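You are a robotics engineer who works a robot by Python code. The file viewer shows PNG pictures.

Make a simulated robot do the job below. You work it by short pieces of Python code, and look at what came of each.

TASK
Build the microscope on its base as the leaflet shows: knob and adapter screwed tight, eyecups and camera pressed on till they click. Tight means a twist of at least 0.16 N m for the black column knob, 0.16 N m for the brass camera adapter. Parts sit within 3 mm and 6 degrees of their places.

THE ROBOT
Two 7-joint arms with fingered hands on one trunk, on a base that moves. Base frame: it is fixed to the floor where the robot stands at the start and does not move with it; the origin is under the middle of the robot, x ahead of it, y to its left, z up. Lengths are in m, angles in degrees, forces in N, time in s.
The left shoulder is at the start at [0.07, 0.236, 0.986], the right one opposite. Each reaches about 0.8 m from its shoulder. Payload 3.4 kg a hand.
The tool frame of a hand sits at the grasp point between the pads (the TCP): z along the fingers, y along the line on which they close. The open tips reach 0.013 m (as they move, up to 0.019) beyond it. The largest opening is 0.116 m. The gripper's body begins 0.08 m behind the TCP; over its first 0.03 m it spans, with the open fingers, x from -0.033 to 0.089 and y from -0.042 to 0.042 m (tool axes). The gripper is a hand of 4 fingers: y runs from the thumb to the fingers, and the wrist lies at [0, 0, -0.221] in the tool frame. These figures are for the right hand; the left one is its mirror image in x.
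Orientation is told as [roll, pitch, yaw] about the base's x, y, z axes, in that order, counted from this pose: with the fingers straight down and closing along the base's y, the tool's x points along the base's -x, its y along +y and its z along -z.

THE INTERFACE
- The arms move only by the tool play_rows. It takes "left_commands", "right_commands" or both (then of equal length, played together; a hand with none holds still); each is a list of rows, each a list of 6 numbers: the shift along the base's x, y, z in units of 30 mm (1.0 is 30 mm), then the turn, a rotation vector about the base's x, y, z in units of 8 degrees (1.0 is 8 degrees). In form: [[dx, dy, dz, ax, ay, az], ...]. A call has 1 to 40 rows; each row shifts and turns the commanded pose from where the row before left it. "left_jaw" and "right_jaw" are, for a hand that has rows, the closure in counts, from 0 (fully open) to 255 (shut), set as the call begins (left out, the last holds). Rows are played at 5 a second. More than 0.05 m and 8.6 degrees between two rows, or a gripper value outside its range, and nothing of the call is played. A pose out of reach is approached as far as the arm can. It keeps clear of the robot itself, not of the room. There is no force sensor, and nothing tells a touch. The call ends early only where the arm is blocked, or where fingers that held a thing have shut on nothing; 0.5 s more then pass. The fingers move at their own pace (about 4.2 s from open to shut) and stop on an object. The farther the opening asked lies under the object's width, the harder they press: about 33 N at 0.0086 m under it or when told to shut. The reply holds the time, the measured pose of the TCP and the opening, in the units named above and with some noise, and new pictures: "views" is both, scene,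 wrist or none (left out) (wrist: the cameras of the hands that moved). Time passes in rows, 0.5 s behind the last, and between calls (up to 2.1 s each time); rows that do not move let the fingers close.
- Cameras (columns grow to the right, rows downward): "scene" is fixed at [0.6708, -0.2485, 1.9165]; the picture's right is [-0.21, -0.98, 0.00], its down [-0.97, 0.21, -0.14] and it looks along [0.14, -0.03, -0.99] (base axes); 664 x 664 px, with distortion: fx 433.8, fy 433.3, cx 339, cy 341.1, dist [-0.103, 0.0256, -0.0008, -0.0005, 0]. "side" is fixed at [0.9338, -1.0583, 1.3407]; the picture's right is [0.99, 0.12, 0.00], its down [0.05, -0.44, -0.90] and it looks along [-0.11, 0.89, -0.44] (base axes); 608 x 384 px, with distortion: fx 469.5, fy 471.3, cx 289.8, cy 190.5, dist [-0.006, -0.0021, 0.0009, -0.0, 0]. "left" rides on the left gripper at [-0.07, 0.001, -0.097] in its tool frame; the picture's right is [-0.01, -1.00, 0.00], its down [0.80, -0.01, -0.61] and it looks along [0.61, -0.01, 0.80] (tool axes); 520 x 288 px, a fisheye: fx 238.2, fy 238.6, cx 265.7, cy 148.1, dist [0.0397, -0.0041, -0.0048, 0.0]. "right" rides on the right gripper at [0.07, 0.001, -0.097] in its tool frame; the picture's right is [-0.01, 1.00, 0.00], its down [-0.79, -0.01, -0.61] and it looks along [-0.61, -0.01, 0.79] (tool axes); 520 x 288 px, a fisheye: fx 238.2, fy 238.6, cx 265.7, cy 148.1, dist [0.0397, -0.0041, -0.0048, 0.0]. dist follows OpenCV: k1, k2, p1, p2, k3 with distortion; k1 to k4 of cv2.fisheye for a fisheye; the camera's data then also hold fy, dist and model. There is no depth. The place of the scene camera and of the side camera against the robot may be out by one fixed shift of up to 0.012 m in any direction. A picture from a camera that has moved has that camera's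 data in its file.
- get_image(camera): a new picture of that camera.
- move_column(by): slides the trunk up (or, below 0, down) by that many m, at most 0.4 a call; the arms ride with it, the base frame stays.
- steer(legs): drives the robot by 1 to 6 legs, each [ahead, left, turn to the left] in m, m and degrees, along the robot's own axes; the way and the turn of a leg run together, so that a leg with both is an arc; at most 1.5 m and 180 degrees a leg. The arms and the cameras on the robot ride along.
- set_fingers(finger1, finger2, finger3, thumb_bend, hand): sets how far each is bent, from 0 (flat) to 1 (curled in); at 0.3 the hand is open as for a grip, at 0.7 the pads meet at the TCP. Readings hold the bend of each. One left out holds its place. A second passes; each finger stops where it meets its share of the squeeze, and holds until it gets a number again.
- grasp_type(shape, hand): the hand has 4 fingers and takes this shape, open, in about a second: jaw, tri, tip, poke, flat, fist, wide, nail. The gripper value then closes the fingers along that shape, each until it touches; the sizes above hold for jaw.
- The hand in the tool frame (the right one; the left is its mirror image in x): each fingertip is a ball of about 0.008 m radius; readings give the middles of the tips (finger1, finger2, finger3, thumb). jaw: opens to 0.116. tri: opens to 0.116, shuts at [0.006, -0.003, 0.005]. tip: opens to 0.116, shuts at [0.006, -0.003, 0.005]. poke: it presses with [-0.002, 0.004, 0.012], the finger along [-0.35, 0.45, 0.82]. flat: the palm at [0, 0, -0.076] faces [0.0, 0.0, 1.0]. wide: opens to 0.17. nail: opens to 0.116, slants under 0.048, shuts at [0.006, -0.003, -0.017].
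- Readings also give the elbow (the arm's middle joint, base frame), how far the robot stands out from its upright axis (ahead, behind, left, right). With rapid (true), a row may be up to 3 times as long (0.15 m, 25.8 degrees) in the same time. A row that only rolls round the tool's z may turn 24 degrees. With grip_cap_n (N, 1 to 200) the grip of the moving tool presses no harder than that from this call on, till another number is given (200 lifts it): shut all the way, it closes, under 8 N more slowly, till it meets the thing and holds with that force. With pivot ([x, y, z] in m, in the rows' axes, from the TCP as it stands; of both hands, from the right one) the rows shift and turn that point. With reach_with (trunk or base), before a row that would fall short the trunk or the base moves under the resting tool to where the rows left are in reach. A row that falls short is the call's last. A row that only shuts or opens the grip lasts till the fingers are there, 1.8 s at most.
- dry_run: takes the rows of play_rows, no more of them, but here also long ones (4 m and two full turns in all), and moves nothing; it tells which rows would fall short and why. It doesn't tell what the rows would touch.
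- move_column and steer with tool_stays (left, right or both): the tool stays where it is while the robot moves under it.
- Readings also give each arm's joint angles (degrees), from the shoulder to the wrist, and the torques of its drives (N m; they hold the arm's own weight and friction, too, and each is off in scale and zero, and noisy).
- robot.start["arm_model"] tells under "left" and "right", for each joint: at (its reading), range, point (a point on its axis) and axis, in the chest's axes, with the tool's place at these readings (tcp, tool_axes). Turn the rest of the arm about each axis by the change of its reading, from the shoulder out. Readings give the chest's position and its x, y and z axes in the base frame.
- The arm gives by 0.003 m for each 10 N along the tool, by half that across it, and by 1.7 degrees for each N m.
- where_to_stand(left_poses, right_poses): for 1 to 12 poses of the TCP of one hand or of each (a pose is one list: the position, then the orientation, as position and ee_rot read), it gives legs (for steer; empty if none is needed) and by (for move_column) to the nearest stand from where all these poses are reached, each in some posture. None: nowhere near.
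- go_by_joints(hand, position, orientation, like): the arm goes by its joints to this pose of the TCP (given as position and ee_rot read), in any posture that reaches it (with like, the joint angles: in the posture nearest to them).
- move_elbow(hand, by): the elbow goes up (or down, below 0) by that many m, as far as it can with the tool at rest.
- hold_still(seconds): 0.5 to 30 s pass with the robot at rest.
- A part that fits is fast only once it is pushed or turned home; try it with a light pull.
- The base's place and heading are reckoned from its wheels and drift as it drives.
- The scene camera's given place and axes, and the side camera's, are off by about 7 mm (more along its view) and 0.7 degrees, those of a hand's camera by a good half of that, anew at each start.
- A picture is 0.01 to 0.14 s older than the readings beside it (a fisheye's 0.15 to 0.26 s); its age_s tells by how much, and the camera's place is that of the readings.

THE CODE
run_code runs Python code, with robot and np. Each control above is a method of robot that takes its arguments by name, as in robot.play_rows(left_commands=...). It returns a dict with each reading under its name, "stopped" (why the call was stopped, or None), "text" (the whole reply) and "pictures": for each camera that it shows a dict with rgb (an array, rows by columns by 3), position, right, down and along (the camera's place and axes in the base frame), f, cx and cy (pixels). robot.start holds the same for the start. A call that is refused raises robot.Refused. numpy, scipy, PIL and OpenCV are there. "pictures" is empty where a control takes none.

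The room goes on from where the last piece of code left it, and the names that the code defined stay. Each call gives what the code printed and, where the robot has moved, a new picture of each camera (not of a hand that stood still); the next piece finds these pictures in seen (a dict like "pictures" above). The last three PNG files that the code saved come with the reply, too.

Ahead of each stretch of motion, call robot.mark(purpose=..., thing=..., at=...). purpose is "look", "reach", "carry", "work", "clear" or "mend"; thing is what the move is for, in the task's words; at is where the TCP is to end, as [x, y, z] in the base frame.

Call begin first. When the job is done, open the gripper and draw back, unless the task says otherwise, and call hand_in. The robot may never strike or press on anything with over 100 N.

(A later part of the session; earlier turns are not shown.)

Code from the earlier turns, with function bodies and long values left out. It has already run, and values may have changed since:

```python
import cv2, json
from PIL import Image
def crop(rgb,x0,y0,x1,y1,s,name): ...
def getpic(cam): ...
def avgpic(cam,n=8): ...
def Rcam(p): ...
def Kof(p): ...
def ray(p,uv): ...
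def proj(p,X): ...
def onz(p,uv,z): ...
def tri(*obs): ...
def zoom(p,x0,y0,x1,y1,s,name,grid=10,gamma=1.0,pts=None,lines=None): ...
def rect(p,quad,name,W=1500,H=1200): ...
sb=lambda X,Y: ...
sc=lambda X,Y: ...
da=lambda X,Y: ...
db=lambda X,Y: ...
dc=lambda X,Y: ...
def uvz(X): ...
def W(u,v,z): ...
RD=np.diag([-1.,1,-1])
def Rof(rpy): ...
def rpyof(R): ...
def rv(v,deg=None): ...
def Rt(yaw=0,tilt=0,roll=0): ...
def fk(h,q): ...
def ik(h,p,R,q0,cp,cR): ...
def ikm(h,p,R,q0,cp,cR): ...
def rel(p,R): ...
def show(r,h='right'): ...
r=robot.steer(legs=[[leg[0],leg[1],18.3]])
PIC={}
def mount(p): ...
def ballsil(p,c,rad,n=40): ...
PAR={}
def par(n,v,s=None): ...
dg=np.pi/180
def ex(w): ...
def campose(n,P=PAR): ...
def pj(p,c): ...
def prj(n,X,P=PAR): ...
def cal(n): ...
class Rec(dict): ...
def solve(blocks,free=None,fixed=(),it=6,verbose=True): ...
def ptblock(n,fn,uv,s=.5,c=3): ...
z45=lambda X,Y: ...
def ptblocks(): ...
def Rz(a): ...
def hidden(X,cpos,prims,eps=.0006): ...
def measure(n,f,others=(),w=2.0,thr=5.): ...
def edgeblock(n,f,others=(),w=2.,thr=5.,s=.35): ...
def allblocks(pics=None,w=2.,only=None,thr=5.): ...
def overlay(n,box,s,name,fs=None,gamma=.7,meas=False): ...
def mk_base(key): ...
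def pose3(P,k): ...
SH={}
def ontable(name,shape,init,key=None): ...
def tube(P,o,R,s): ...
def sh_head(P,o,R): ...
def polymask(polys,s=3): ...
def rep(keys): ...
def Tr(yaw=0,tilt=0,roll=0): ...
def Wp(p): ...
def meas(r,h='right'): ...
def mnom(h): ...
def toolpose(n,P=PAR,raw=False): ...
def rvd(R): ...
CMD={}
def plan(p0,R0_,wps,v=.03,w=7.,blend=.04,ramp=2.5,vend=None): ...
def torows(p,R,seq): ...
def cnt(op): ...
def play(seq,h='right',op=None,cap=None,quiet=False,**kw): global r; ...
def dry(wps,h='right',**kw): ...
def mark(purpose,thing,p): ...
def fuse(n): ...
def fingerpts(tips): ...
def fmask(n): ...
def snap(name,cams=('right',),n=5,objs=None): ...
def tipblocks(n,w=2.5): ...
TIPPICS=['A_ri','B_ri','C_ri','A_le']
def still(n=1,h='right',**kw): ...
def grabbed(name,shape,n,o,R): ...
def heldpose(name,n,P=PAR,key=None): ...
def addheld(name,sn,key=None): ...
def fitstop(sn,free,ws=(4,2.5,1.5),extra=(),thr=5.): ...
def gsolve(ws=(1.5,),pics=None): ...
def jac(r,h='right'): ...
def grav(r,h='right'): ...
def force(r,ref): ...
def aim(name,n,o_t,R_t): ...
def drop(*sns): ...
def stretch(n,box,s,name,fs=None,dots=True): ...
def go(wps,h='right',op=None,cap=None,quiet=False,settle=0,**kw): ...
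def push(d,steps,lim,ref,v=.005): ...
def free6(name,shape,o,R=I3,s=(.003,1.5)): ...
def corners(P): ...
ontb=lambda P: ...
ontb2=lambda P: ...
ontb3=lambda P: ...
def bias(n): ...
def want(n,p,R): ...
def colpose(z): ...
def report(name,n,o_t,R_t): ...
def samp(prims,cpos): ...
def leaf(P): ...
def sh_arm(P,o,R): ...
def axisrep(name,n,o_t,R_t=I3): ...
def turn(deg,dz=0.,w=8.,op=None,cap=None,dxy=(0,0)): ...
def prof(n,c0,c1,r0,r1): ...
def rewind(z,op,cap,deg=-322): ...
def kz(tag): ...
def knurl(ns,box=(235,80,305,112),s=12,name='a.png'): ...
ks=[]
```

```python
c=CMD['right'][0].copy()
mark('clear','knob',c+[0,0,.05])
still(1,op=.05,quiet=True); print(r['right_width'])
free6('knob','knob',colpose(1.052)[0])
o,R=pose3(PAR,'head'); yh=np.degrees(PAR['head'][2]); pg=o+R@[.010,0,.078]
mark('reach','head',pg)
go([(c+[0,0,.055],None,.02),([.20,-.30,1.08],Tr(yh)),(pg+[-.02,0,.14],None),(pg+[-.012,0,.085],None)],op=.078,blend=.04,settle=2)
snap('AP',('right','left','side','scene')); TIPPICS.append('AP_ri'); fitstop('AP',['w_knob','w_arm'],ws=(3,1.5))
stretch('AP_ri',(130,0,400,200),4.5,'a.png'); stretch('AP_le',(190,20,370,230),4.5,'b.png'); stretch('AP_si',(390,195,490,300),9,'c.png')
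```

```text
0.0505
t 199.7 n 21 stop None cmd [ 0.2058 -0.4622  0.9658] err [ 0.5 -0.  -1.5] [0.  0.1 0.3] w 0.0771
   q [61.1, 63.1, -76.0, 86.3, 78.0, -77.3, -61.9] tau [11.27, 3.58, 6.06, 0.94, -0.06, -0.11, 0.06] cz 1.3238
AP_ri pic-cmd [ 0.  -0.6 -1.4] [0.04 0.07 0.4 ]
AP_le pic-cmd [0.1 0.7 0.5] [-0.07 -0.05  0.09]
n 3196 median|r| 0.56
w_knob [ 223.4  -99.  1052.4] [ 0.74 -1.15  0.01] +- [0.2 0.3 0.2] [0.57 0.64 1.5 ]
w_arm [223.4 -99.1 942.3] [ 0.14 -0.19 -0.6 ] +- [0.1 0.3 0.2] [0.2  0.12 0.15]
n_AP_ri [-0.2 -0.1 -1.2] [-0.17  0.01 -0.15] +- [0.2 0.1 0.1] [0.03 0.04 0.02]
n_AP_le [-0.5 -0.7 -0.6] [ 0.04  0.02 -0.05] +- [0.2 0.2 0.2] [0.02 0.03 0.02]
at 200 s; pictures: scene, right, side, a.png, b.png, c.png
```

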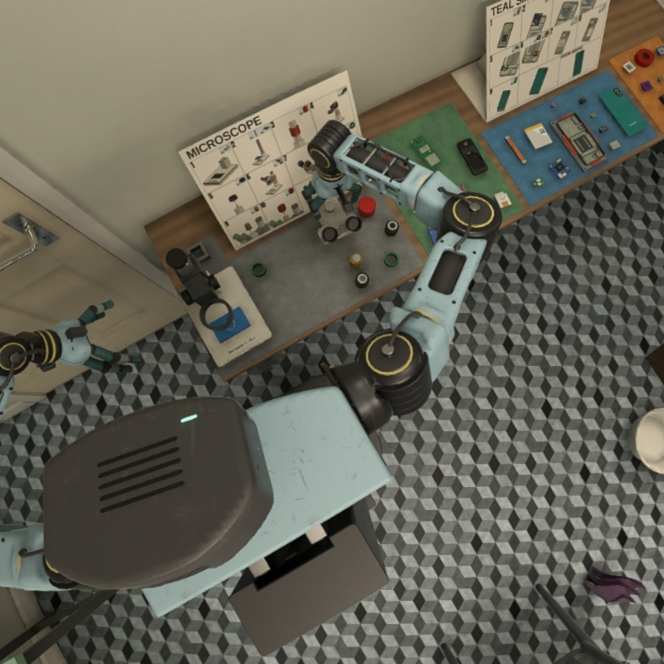

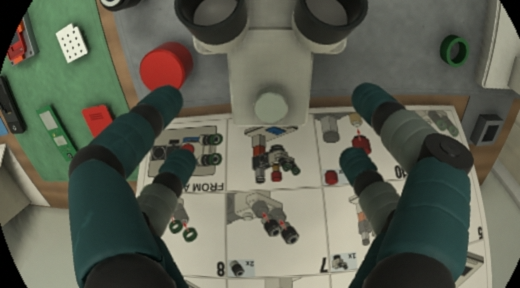

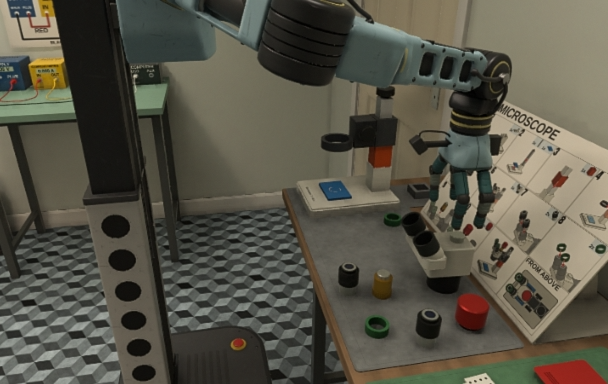

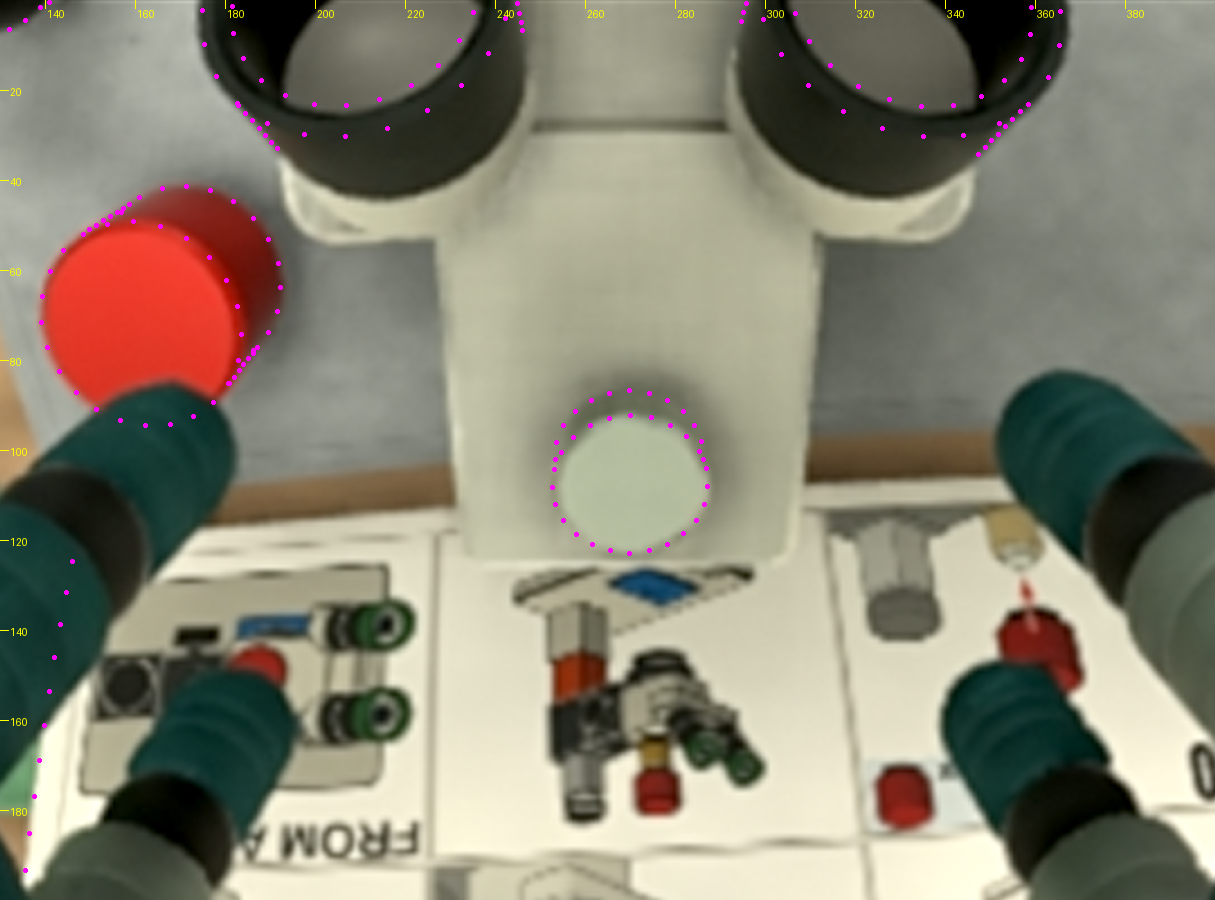

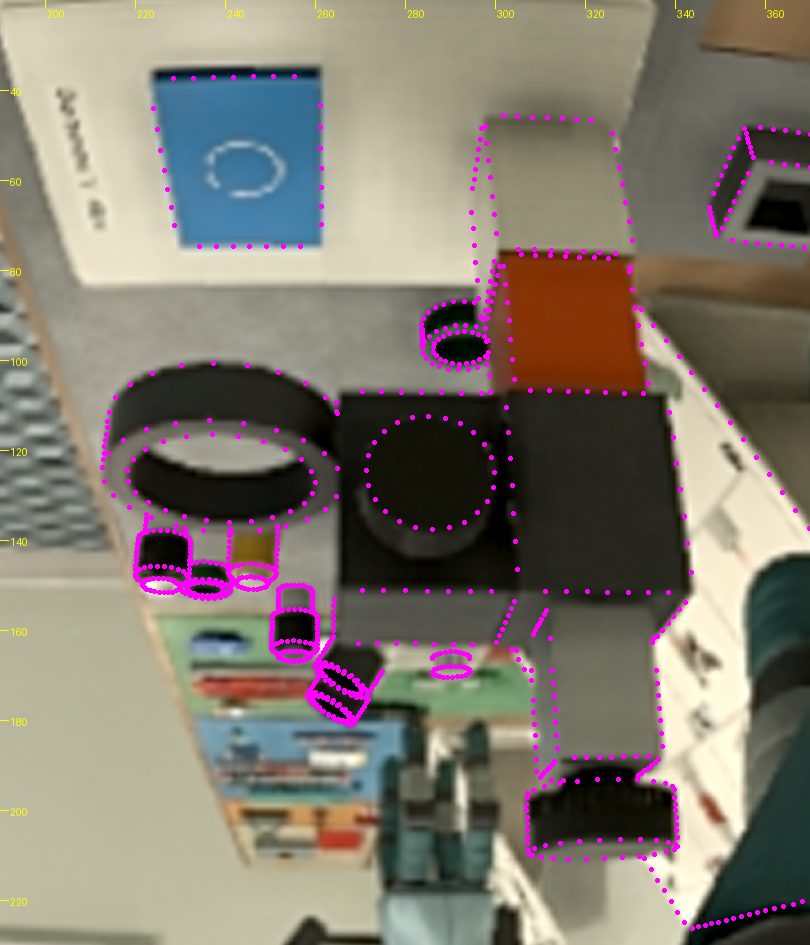

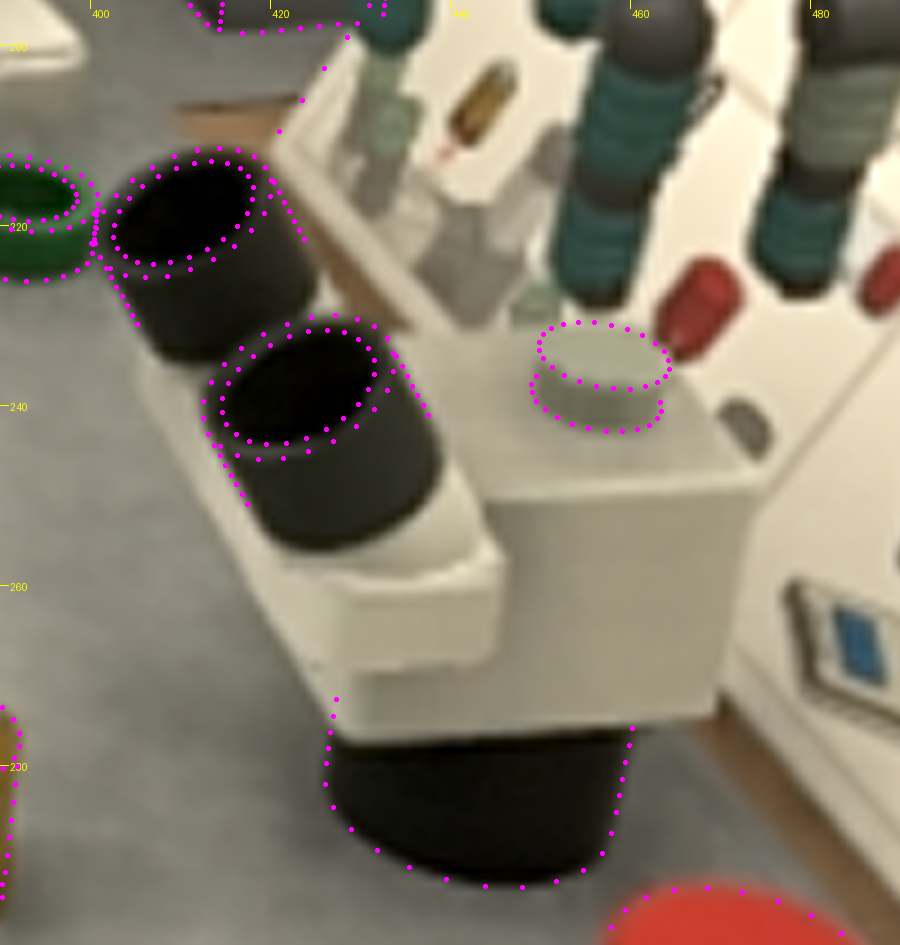

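```python
o,R=pose3(PAR,'head'); q=cal('AP_ri')
print((onz(q,[(233.5,124.3),(306,123.5),(226.8,55),(312.5,55)],o[2]+.094)-o)@R)
print((onz(q,[(205,54),(335,53.5)],o[2]+.088)-o)@R)
def onplane(q,uv,o,nrm): d=ray(q,uv); return q['position']+d*((o-q['position'])@nrm)/(d@nrm)
qs=cal('AP_si')
for uv in [(469.6,274.2),(428.3,277.5),(474.5,248.5)]: print((onplane(qs,uv,o-R[:,1]*.029,R[:,1])-o)@R)
for uv in [(445,267),(446,257),(425,269.5)]: print((onplane(qs,uv,o-R[:,1]*.05,R[:,1])-o)@R)
def sh_head(P,o,R):
    d=P['head_d']
    L=[('cyl',o,R,(d[0],0,d[1]),'bs'),('box',o,R,(d[3],d[4],d[1],d[2]),'tb'),('cyl',o+R[:,0]*d[5],R,(d[6],d[2],d[7]),'tb'),('box',o-R[:,0]*.038,R,(.018,.052,.065,.092),'')]
    for s in(1,-1):
        c,Q=tube(P,o,R,s); L+=[('cyl',c,Q,(d[12],-d[14],0),'tsb'),('cyl',c,Q,(d[13],-.02,0),'to')]
    return L
SH['head']=sh_head
h=PAR['head_d'].copy(); h[1]=.040; h[3]=.034; h[4]=.029
par('head_d',np.r_[h,.022],[.003]*11+[5*dg,.002,.002,.003])
gsolve((2.5,1.8,1.5)); rep(['head','head_d','n_AP_ri','zt','w_arm','arm_d','m_right'])
stretch('AP_ri',(130,0,400,200),3.5,'a.png'); stretch('AP_si',(390,195,490,300),8,'c.png')
```

```text
[[ 0.0311 -0.0282  0.094 ]
 [ 0.0307  0.0283  0.094 ]
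 [-0.0237 -0.0288  0.094 ]
 [-0.0236  0.0285  0.094 ]]
[[-0.0237 -0.0451  0.088 ]
 [-0.0239  0.0458  0.088 ]]
[ 0.0323 -0.029   0.0401]
[-0.0418 -0.029   0.0389]
[ 0.0317 -0.029   0.0932]
[-0.0259 -0.05    0.0747]
[-0.0272 -0.05    0.0947]
[-0.0598 -0.05    0.0723]
n 27201 median|r| 0.58
n 26508 median|r| 0.53
n 26065 median|r| 0.51
head [ 207.8 -461.2 -111.1]
head_d [ 28.1  38.5  93.7  33.3  29.   12.2  11.8 104.1 -62.5  31.9 122.1 514.6  18.1  14.5  23.9]
n_AP_ri [-0.3 -0.4 -1.1] [-0.13 -0.01 -0.13] +- [0.2 0.2 0.2] [0.04 0.04 0.03]
zt [802.9]
w_arm [223.3 -98.7 942.5] [ 0.2  -0.27 -0.55] +- [0.2 0.2 0.2] [0.13 0.09 0.09]
arm_d [  24.9   14.5   64.2  -49.5   25.3   22.2   63.3 -110.    36.8   29.    19.1   17.1   36.9   41.4]
m_right [-1.2  0.7  8.7] [-0.2   0.2   0.17] +- [0.1 0.1 0.2] [0.03 0.03 0.03]
at 200 s; pictures: a.png, c.png
```

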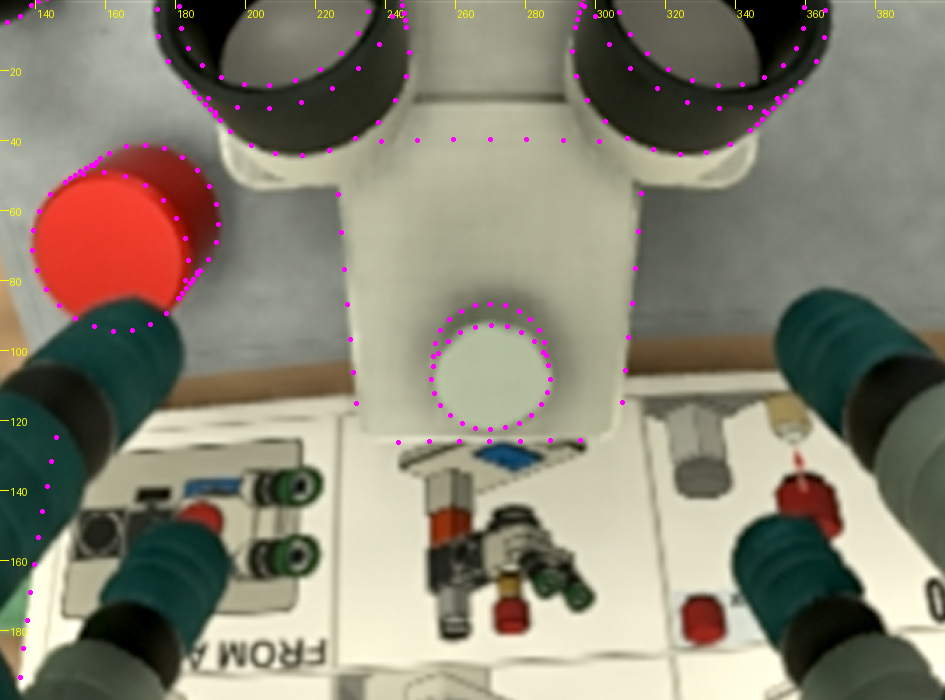

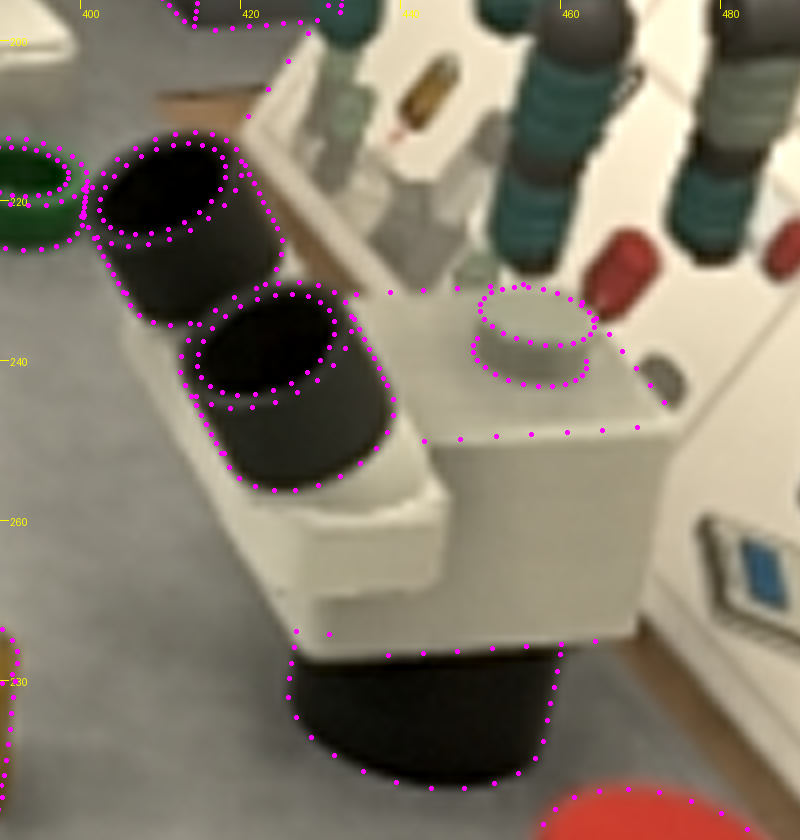

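```python
o,R=pose3(PAR,'head'); yh=np.degrees(PAR['head'][2]); pg=o+R@[.0078,0,.0845]
p1,R1_=want('AP_ri',pg,Tr(yh)); p1[2]=pg[2]+.001
go([(p1+[0,0,.04],R1_),(p1,None)],op=.072,v=.015,blend=.015); ref=r
still(1,op=0,cap=33); print(r['right_fingertips'],force(r,ref))
snap('AQ',('right',),n=3); fitstop('AQ',[],ws=(3,1.5)); drop('AQ')
grabbed('head','head','AQ_ri',o,R)
def ringpose(dz=0):
    w=PAR['w_arm']; R=ex(w[3:]); return w[:3]+R@[PAR['arm_d'][7],0,PAR['arm_d'][10]+dz],R
mark('carry','head',aim('head','AQ_ri',*ringpose(-.039))[0])
c=CMD['right'][0].copy()
go([(c+[0,0,.035],None)],v=.011,settle=1); print(r['right_fingertips'],force(r,ref))
snap('AR',('right','side'),n=3); addheld('head','AR'); fitstop('AR',['h_head']); print(rvd(heldpose('head','AR_ri')[1]))
overlay('AR_ri',(100,0,420,240),3,'a.png'); drop('AR')
```

```text
t 201.7 n 7 stop None cmd [ 0.2158 -0.4607  0.8884] err [-1.6  0.1 -1.2] [-0.1  0.2  0.5] w 0.0718
   q [55.0, 54.9, -77.6, 74.0, 75.3, -68.8, -65.2] tau [10.79, 4.85, 5.52, 1.19, 0.01, 0.02, 0.01] cz 1.3238
t 203.3 n 1 stop None cmd [ 0.2158 -0.4607  0.8884] err [-1.2  0.1 -1.7] [0.  0.1 0.5] w 0.0513
   q [55.0, 55.0, -77.6, 73.9, 75.3, -68.6, -65.3] tau [12.01, 3.46, 6.08, 2.02, 0.26, 0.2, 0.04] cz 1.3238
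[[0.0194, 0.0331, 0.0045], [-0.0186, 0.0328, 0.0047], [-0.0191, -0.0339, 0.005], [0.0183, -0.0339, 0.0042]] [ 0.62  2.27  1.83 -0.18  0.08 -0.03]
AQ_ri pic-cmd [-1.2 -0.4 -1.4] [0.04 0.09 0.58]
n 219 median|r| 0.55
n_AQ_ri [-0.1 -0.1 -0.4] [-0.07 -0.04 -0.11] +- [0.1 0.1 0.1] [0.02 0.04 0.02]
t 205.5 n 6 stop None cmd [ 0.2158 -0.4607  0.9234] err [-0.3 -0.2 -2. ] [ 0.1 -0.1  0.1] w 0.0514
   q [58.5, 58.6, -77.9, 79.8, 76.5, -72.0, -62.8] tau [14.53, 5.31, 8.37, 1.96, 0.04, -0.16, 0.04] cz 1.326
[[0.0194, 0.0331, 0.0045], [-0.0186, 0.0328, 0.0047], [-0.0191, -0.0339, 0.005], [0.0183, -0.0339, 0.0042]] [-1.37  0.39 10.03 -0.13 -0.   -0.03]
AR_ri pic-cmd [-0.8  0.  -1.1] [ 0.11 -0.1   0.15]
n 1261 median|r| 0.46
h_head [ 6.1 -0.9 84. ] [ 0.34 -0.51 -0.01] +- [0.2 0.3 0.1] [0.16 0.07 0.06]
n_AR_ri [ 0.3  0.3 -0.6] [-0.14 -0.07 -0.3 ] +- [0.2 0.2 0.2] [0.03 0.04 0.03]
[-0.3647 -0.7062 -6.9762]
at 205 s; pictures: scene, right, side, a.png
```

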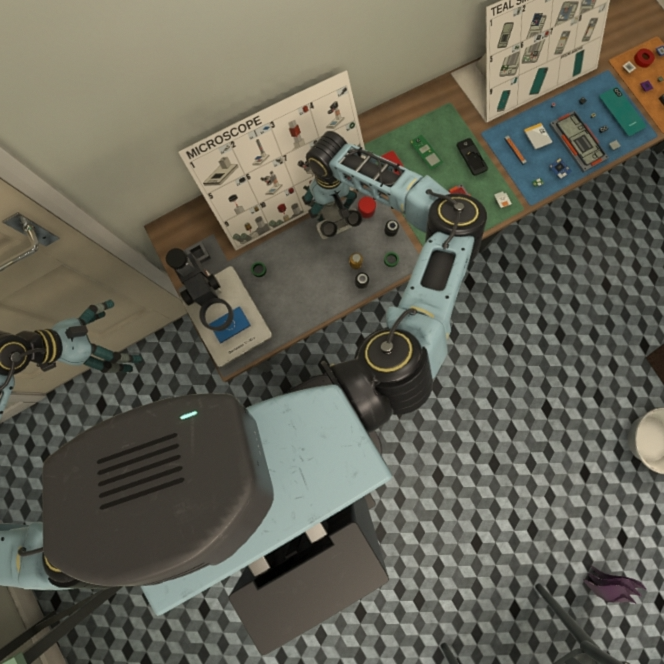

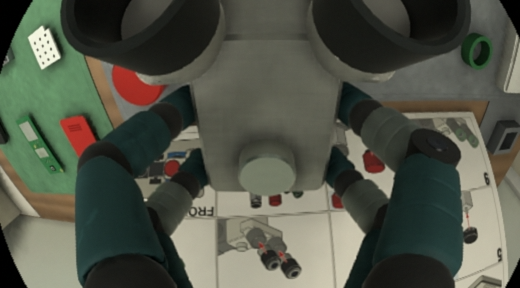

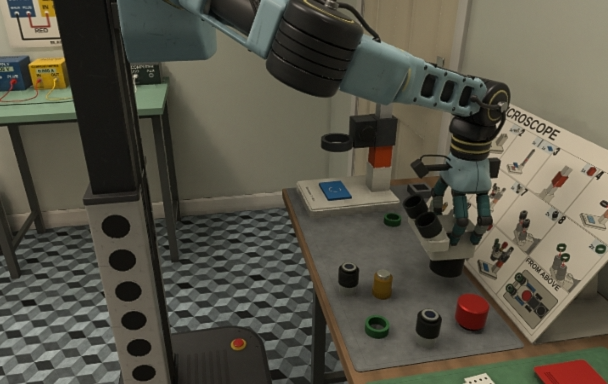

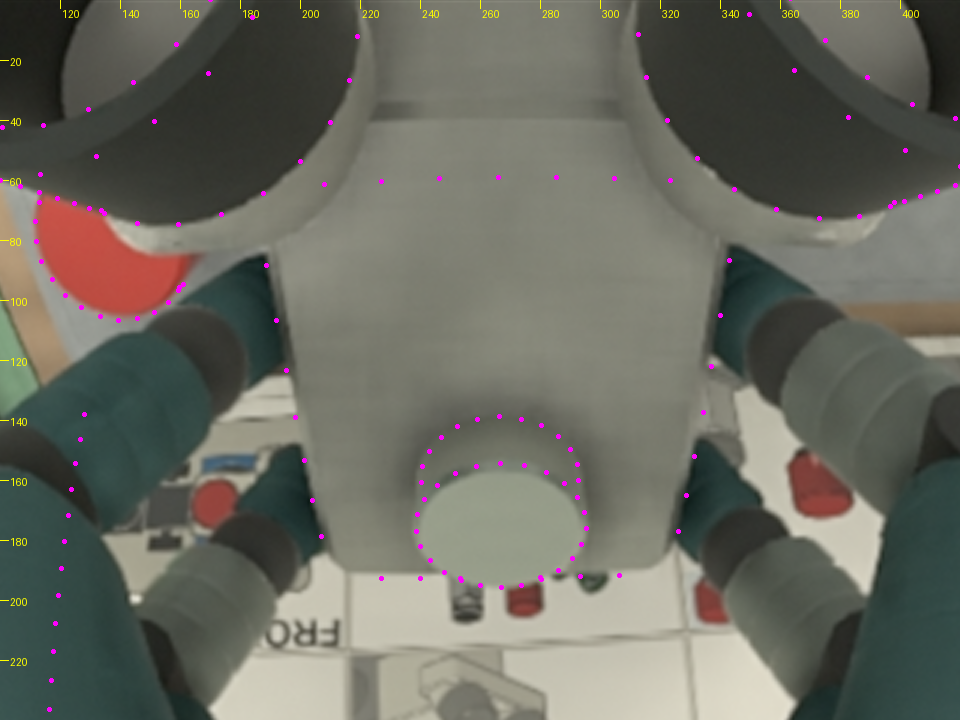

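```python
p1,R1_=aim('head','AR_ri',*ringpose(.007)); c=CMD['right'][0].copy()
go([(c+[-.02,0.02,.09],None,.025),(p1+[-.02,-.12,.03],R1_),(p1+[-.004,0,.028],None,.02),(p1,None,.01)],blend=.025,settle=3); ref=r
snap('AS',('right','left','side','scene')); addheld('head','AS'); fitstop('AS',['h_head'],ws=(3,2,1.5))
report('head','AS_ri',*ringpose())
stretch('AS_ri',(0,0,520,288),2.4,'a.png'); stretch('AS_le',(150,80,330,260),5,'b.png'); stretch('AS_si',(290,60,400,170),8,'c.png')
```

```text
t 211.4 n 25 stop None cmd [ 0.1202 -0.0975  1.0536] err [-1.2  0.2 -0.9] [0.1 0.1 0.4] w 0.0514
   q [71.7, 22.1, -80.7, 106.0, 74.7, -96.0, -9.4] tau [14.84, -0.88, 8.94, 2.51, 0.25, -0.03, 0.04] cz 1.3255
AS_ri pic-cmd [-0.8 -0.2 -1.4] [0.09 0.1  0.39]
AS_le pic-cmd [-0.5  0.8 -0.2] [-0.02  0.04  0.01]
n 2858 median|r| 0.56
h_head [ 6.  -1.7 84. ] [ 0.66 -0.58  0.13] +- [0.1 0.2 0.1] [0.12 0.06 0.05]
n_AS_ri [0.4 0.5 0.4] [-0.08  0.04  0.05] +- [0.1 0.1 0.1] [0.02 0.03 0.02]
n_AS_le [ 0.3  0.  -0.2] [-0.02 -0.08  0.04] +- [0.2 0.2 0.2] [0.04 0.03 0.04]
offset in target frame [-0.3 -0.3  7.5] rot [-0.29  0.24  0.45]
at 211 s; pictures: scene, right, side, a.png, b.png, c.png
```

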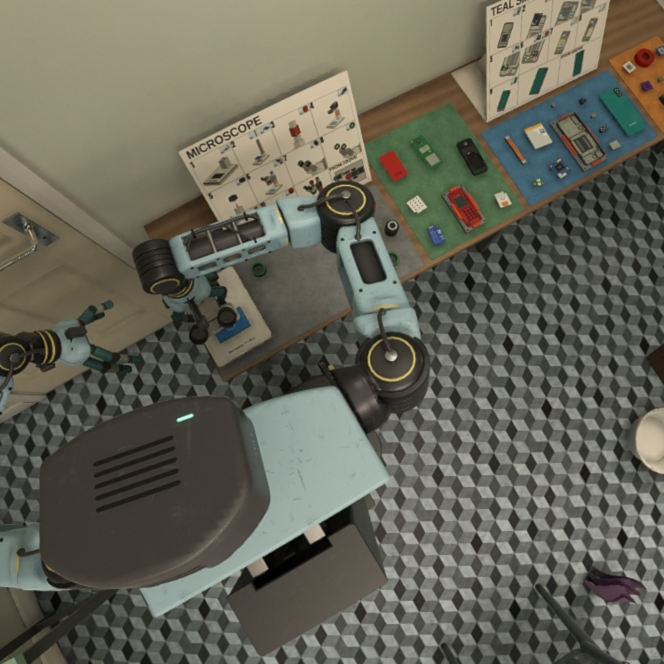

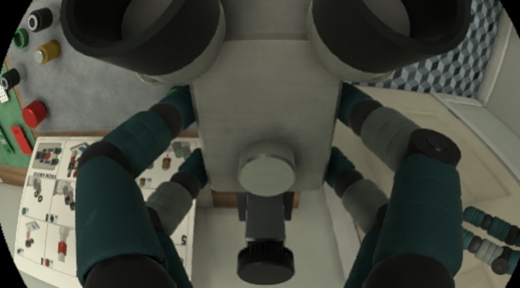

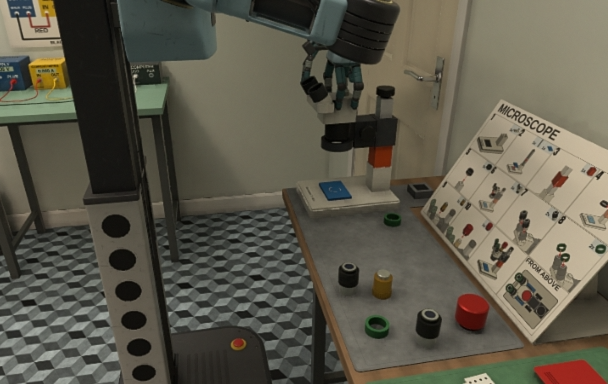

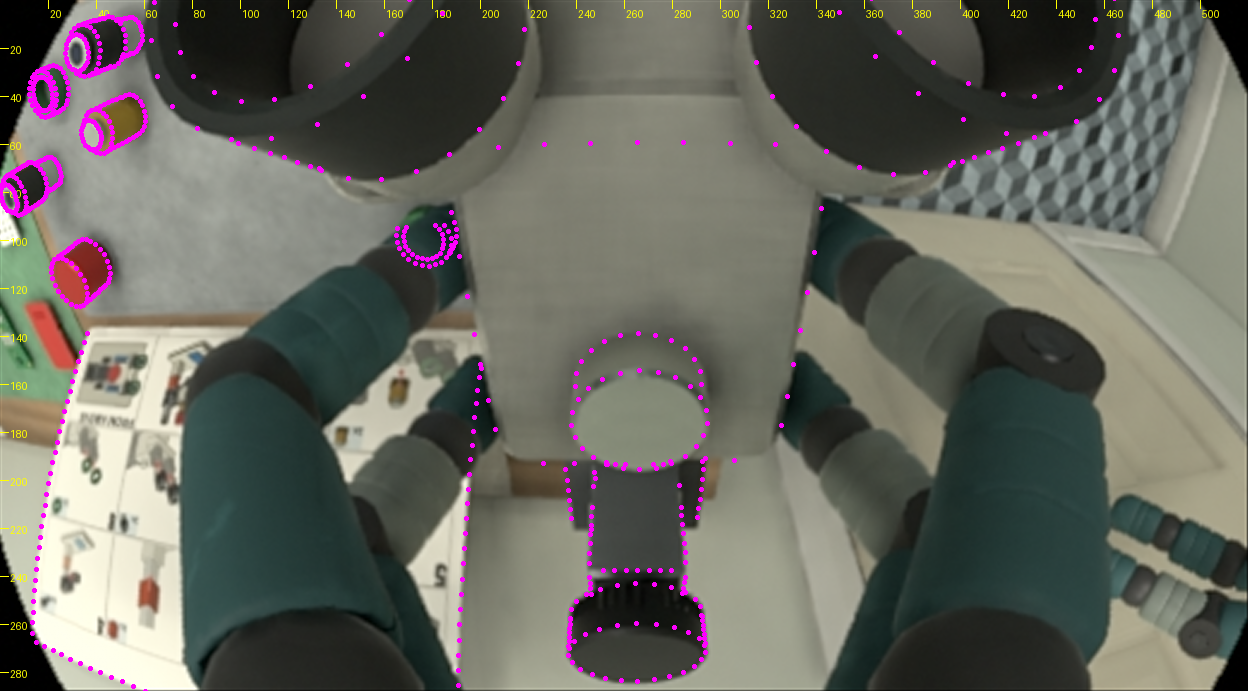

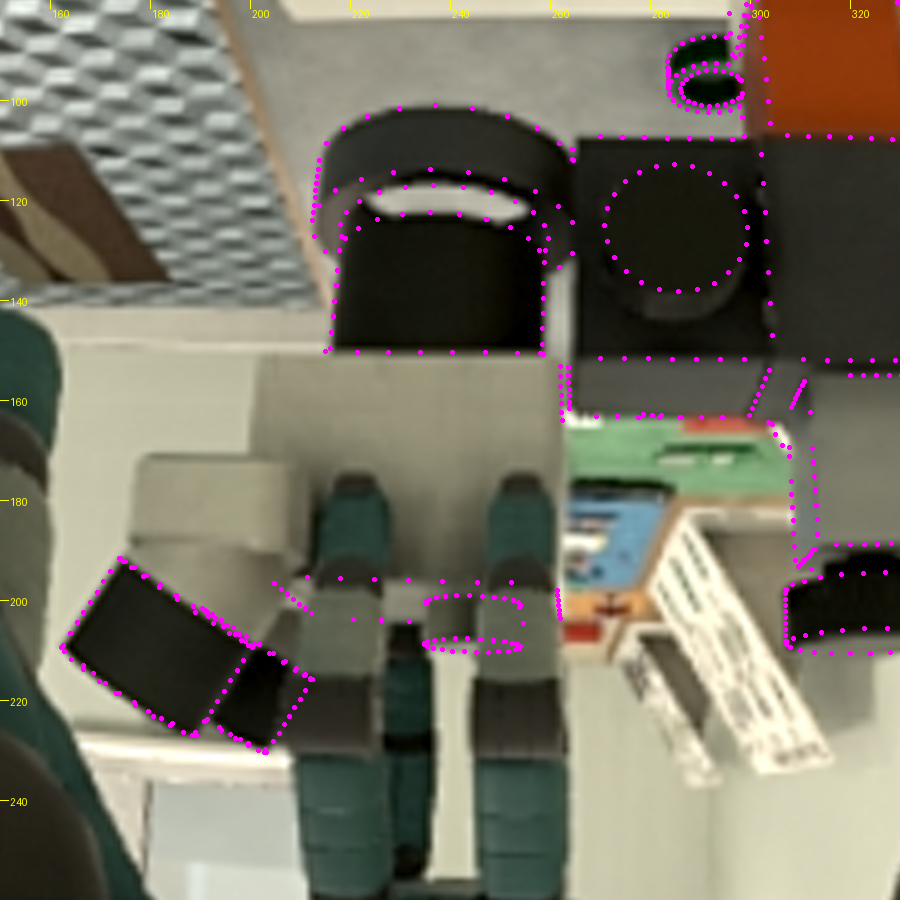

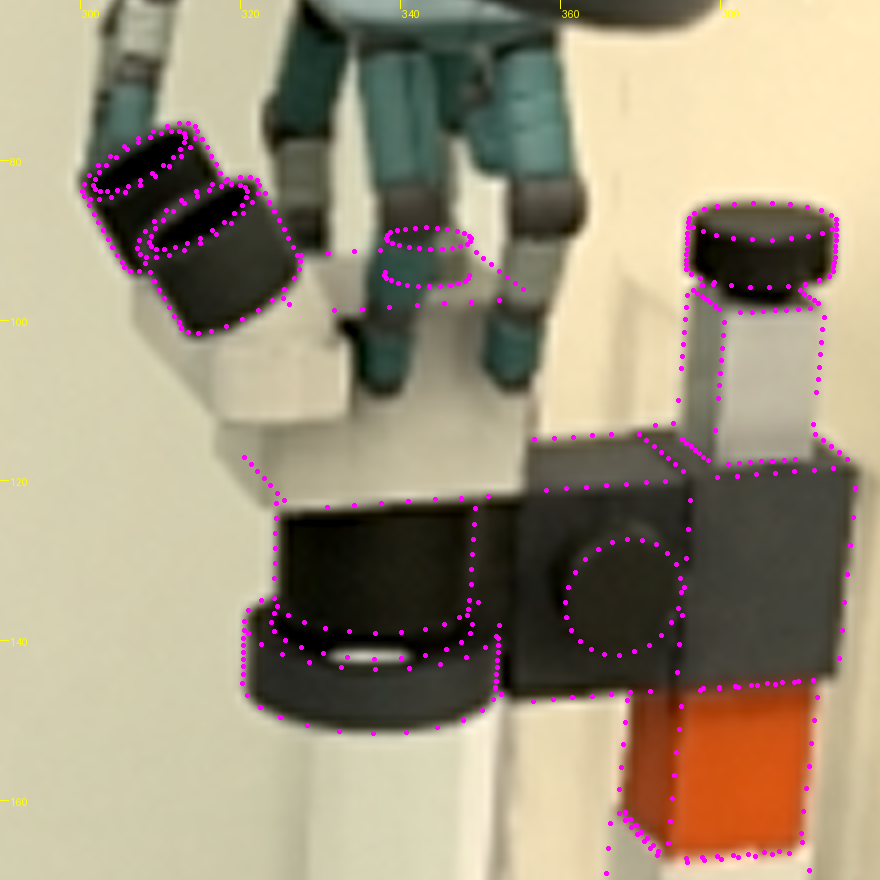

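```python
p1,R1_=aim('head','AS_ri',*ringpose(.004))
go([(p1,R1_),(p1-[0,0,.009],None)],v=.003,blend=.001); F=force(r,ref); print(F)
if F[2]>-4:
    go([(CMD['right'][0]+[0.0001,0,-.029],None)],v=.007); F=force(r,ref); print(F)
    if F[2]>-5: ref=r; push([0,0,-1],[.008,.003],11,ref)
snap('AT',('right','left','side'),n=4); addheld('head','AT'); fitstop('AT',['h_head']); report('head','AT_ri',*ringpose(-.0385))
stretch('AT_le',(150,60,330,240),5,'b.png'); drop('AT')
```

```text
t 213.0 n 6 stop None cmd [ 0.1202 -0.0976  1.0412] err [-0.5  0.1 -1. ] [-0.2  0.2  0.5] w 0.0514
   q [70.5, 22.5, -81.6, 105.8, 73.2, -94.6, -9.5] tau [14.35, -0.74, 8.92, 2.5, 0.13, 0.03, -0.03] cz 1.3255
[ 0.51 -0.11 -0.95  0.03  0.01  0.07]
t 214.5 n 6 stop None cmd [ 0.1203 -0.0976  1.0122] err [-1.9 -0.8 -1.6] [-0.1  0.2  0.4] w 0.0514
   q [67.9, 22.3, -83.9, 104.2, 70.1, -91.7, -10.3] tau [14.17, -1.0, 8.71, 3.46, 0.22, -0.03, 0.0] cz 1.3255
[-0.91 -0.14 -0.4   0.   -0.22  0.04]
cmd [ 0.1203 -0.0976  1.0042] err [-1.1  0.   0.6] F [ 0.22  1.14 -6.36 -0.2   0.14 -0.03] w 0.0514
cmd [ 0.1203 -0.0976  1.0012] err [-1.2  0.1  3.2] F [  0.51   0.57 -14.05  -0.15   0.23   0.02] w 0.0514
AT_ri pic-cmd [-1.4 -0.4  4. ] [-0.28 -0.05  0.32]
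AT_le pic-cmd [-0.8  0.8  0.1] [-0.05 -0.09  0.02]
n 2052 median|r| 0.59
h_head [ 5.2 -1.  83.8] [ 0.32 -1.05  0.03] +- [0.1 0.2 0.1] [0.12 0.07 0.05]
n_AT_ri [-0.1  0.5  0.6] [0.02 0.05 0.08] +- [0.2 0.1 0.1] [0.02 0.04 0.02]
n_AT_le [ 0.8  0.7 -0.2] [-0.04  0.11  0.02] +- [0.2 0.2 0.2] [0.04 0.03 0.04]
offset in target frame [-0.2  0.1 -0.6] rot [ 0.08 -0.61  0.07]
at 216 s; pictures: scene, right, side, b.png
```

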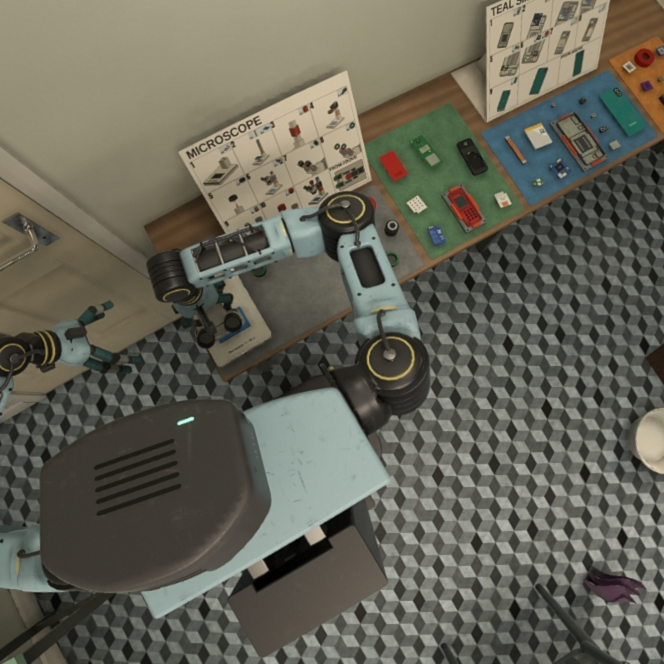

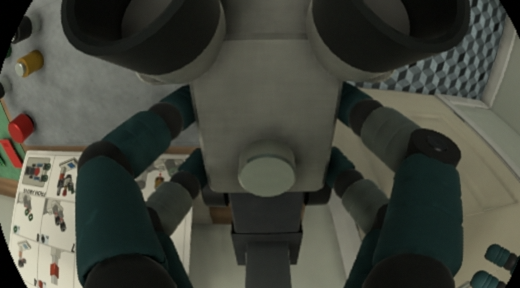

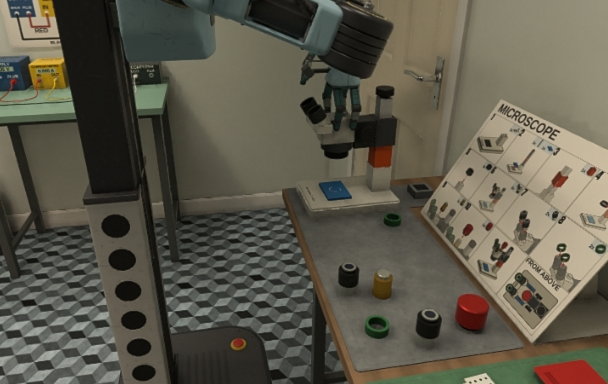

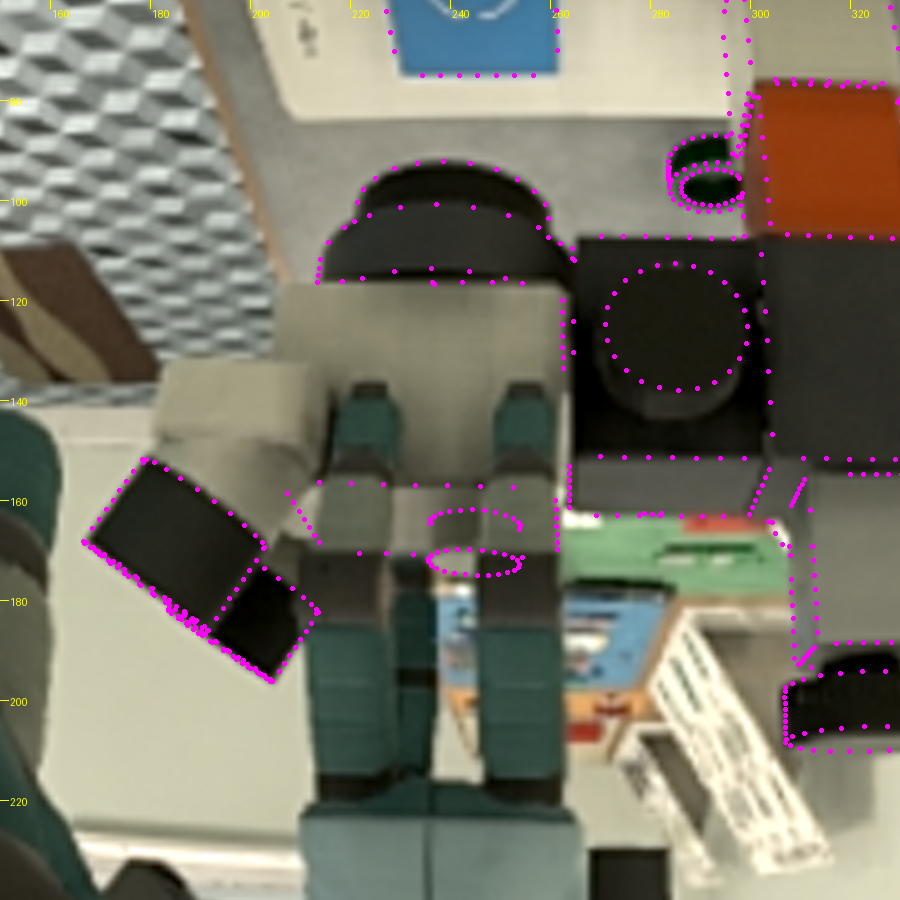

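```python
c=CMD['right'][0].copy(); o,R=heldpose('head','AT_ri')
mark('clear','head',np.r_[c[:2],1.10])
go([(c+[0,0,.004],None)],op=.07,settle=1,quiet=True); print(r['right_width'])
free6('head','head',o,R)
go([(np.r_[c[:2],1.11],None,.02),([.075,-.135,1.115],None)],blend=.025,settle=2)
snap('AU',('right','left','side','scene')); TIPPICS.append('AU_ri'); fitstop('AU',['w_head','w_arm','w_knob','w_col'])
gsolve((1.5,)); rep(['w_head','head_d','w_arm','n_AU_ri'])
def tubepose(s,d=0):
    w=PAR['w_head']; c,Q=tube(PAR,w[:3],ex(w[3:]),s); return c+Q[:,2]*d,Q
print(onz(cal('AU_sc'),[(245,408),(338,385)],1.40))
for s in(-1,1):
    c_,Q=tubepose(s); print(c_,rvd(Q))
    dry([(c_+Q[:,2]*.07,Q@RD),(c_+Q[:,2]*.02,None)])
stretch('AU_ri',(130,0,450,220),3.5,'a.png'); stretch('AU_le',(150,60,350,240),4.5,'b.png')
```

```text
0.07
t 219.0 n 11 stop None cmd [ 0.075 -0.135  1.115] err [-1.6 -0.1 -2.3] [-0.1  0.1  0.5] w 0.071
   q [78.1, 31.6, -77.1, 122.0, 85.0, -99.9, -1.8] tau [10.46, -0.46, 5.74, 0.72, 0.1, -0.09, -0.03] cz 1.3257
AU_ri pic-cmd [-1.2 -0.3 -1.8] [-0.05  0.09  0.47]
AU_le pic-cmd [-1.3 -0.1  0.1] [-0.04 -0.02 -0.02]
n 3060 median|r| 0.58
w_head [112.9 -97.8 921.9] [ 0.18 -0.7  -0.95] +- [0.2 0.2 0.1] [0.12 0.09 0.09]
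w_arm [222.9 -98.1 942.6] [ 0.7  -0.63 -0.29] +- [0.2 0.3 0.2] [0.22 0.15 0.14]
w_knob [ 222.6  -98.4 1052.3] [-0.13 -1.68 -0.02] +- [0.2 0.2 0.2] [0.55 0.46 1.5 ]
w_col [ 221.6 -100.1  825.3] [-0.52  0.23 -0.67] +- [1.8 1.7 0.2] [0.47 0.49 0.56]
n_AU_ri [1.6 1.1 0.2] [ 0.09 -0.27 -0.03] +- [0.2 0.2 0.2] [0.02 0.03 0.02]
n_AU_le [0.4 0.7 0.2] [ 0.   -0.06  0.05] +- [0.3 0.2 0.2] [0.04 0.03 0.04]
n 31981 median|r| 0.53
w_head [112.7 -98.2 921.9] [ 0.06 -0.69 -0.73] +- [0.2 0.3 0.2] [0.11 0.09 0.09]
head_d [ 28.1  38.5  93.8  33.2  28.9  12.   11.8 104.2 -62.6  31.9 122.1 515.2  18.1  14.6  24.1]
w_arm [222.8 -98.5 942.5] [ 0.43 -0.42 -0.38] +- [0.2 0.2 0.2] [0.1  0.07 0.07]
n_AU_ri [1.7 0.6 0.4] [ 0.14 -0.24 -0.07] +- [0.2 0.2 0.2] [0.03 0.04 0.03]
[[-0.1489 -0.1319  1.4   ]
 [-0.1829 -0.2386  1.4   ]]
[ 0.0483 -0.1294  1.0433] [ -0.1255 -30.2119  -0.7304]
right hand would fall short: row 5 (row 5: joint 4 at its end (1 is at the shoulder); short by 0.011 m and 5.0 degrees; another posture of the arm reaches the last pose; with reach_with the robot looks for a place from which the rows are in reach)
right fingertips at the last pose, as now bent (base frame): [[0.832, -0.044, 1.045], [0.864, -0.034, 1.064], [0.89, -0.116, 1.064], [0.86, -0.126, 1.046]]
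[ 0.0491 -0.0656  1.0433] [ -0.1255 -30.2119  -0.7304]
every row is in reach
right fingertips at the last pose, as now bent (base frame): [[0.813, 0.017, 1.045], [0.845, 0.027, 1.064], [0.871, -0.055, 1.064], [0.84, -0.065, 1.046]]
at 219 s; pictures: scene, right, side, a.png, b.png
```

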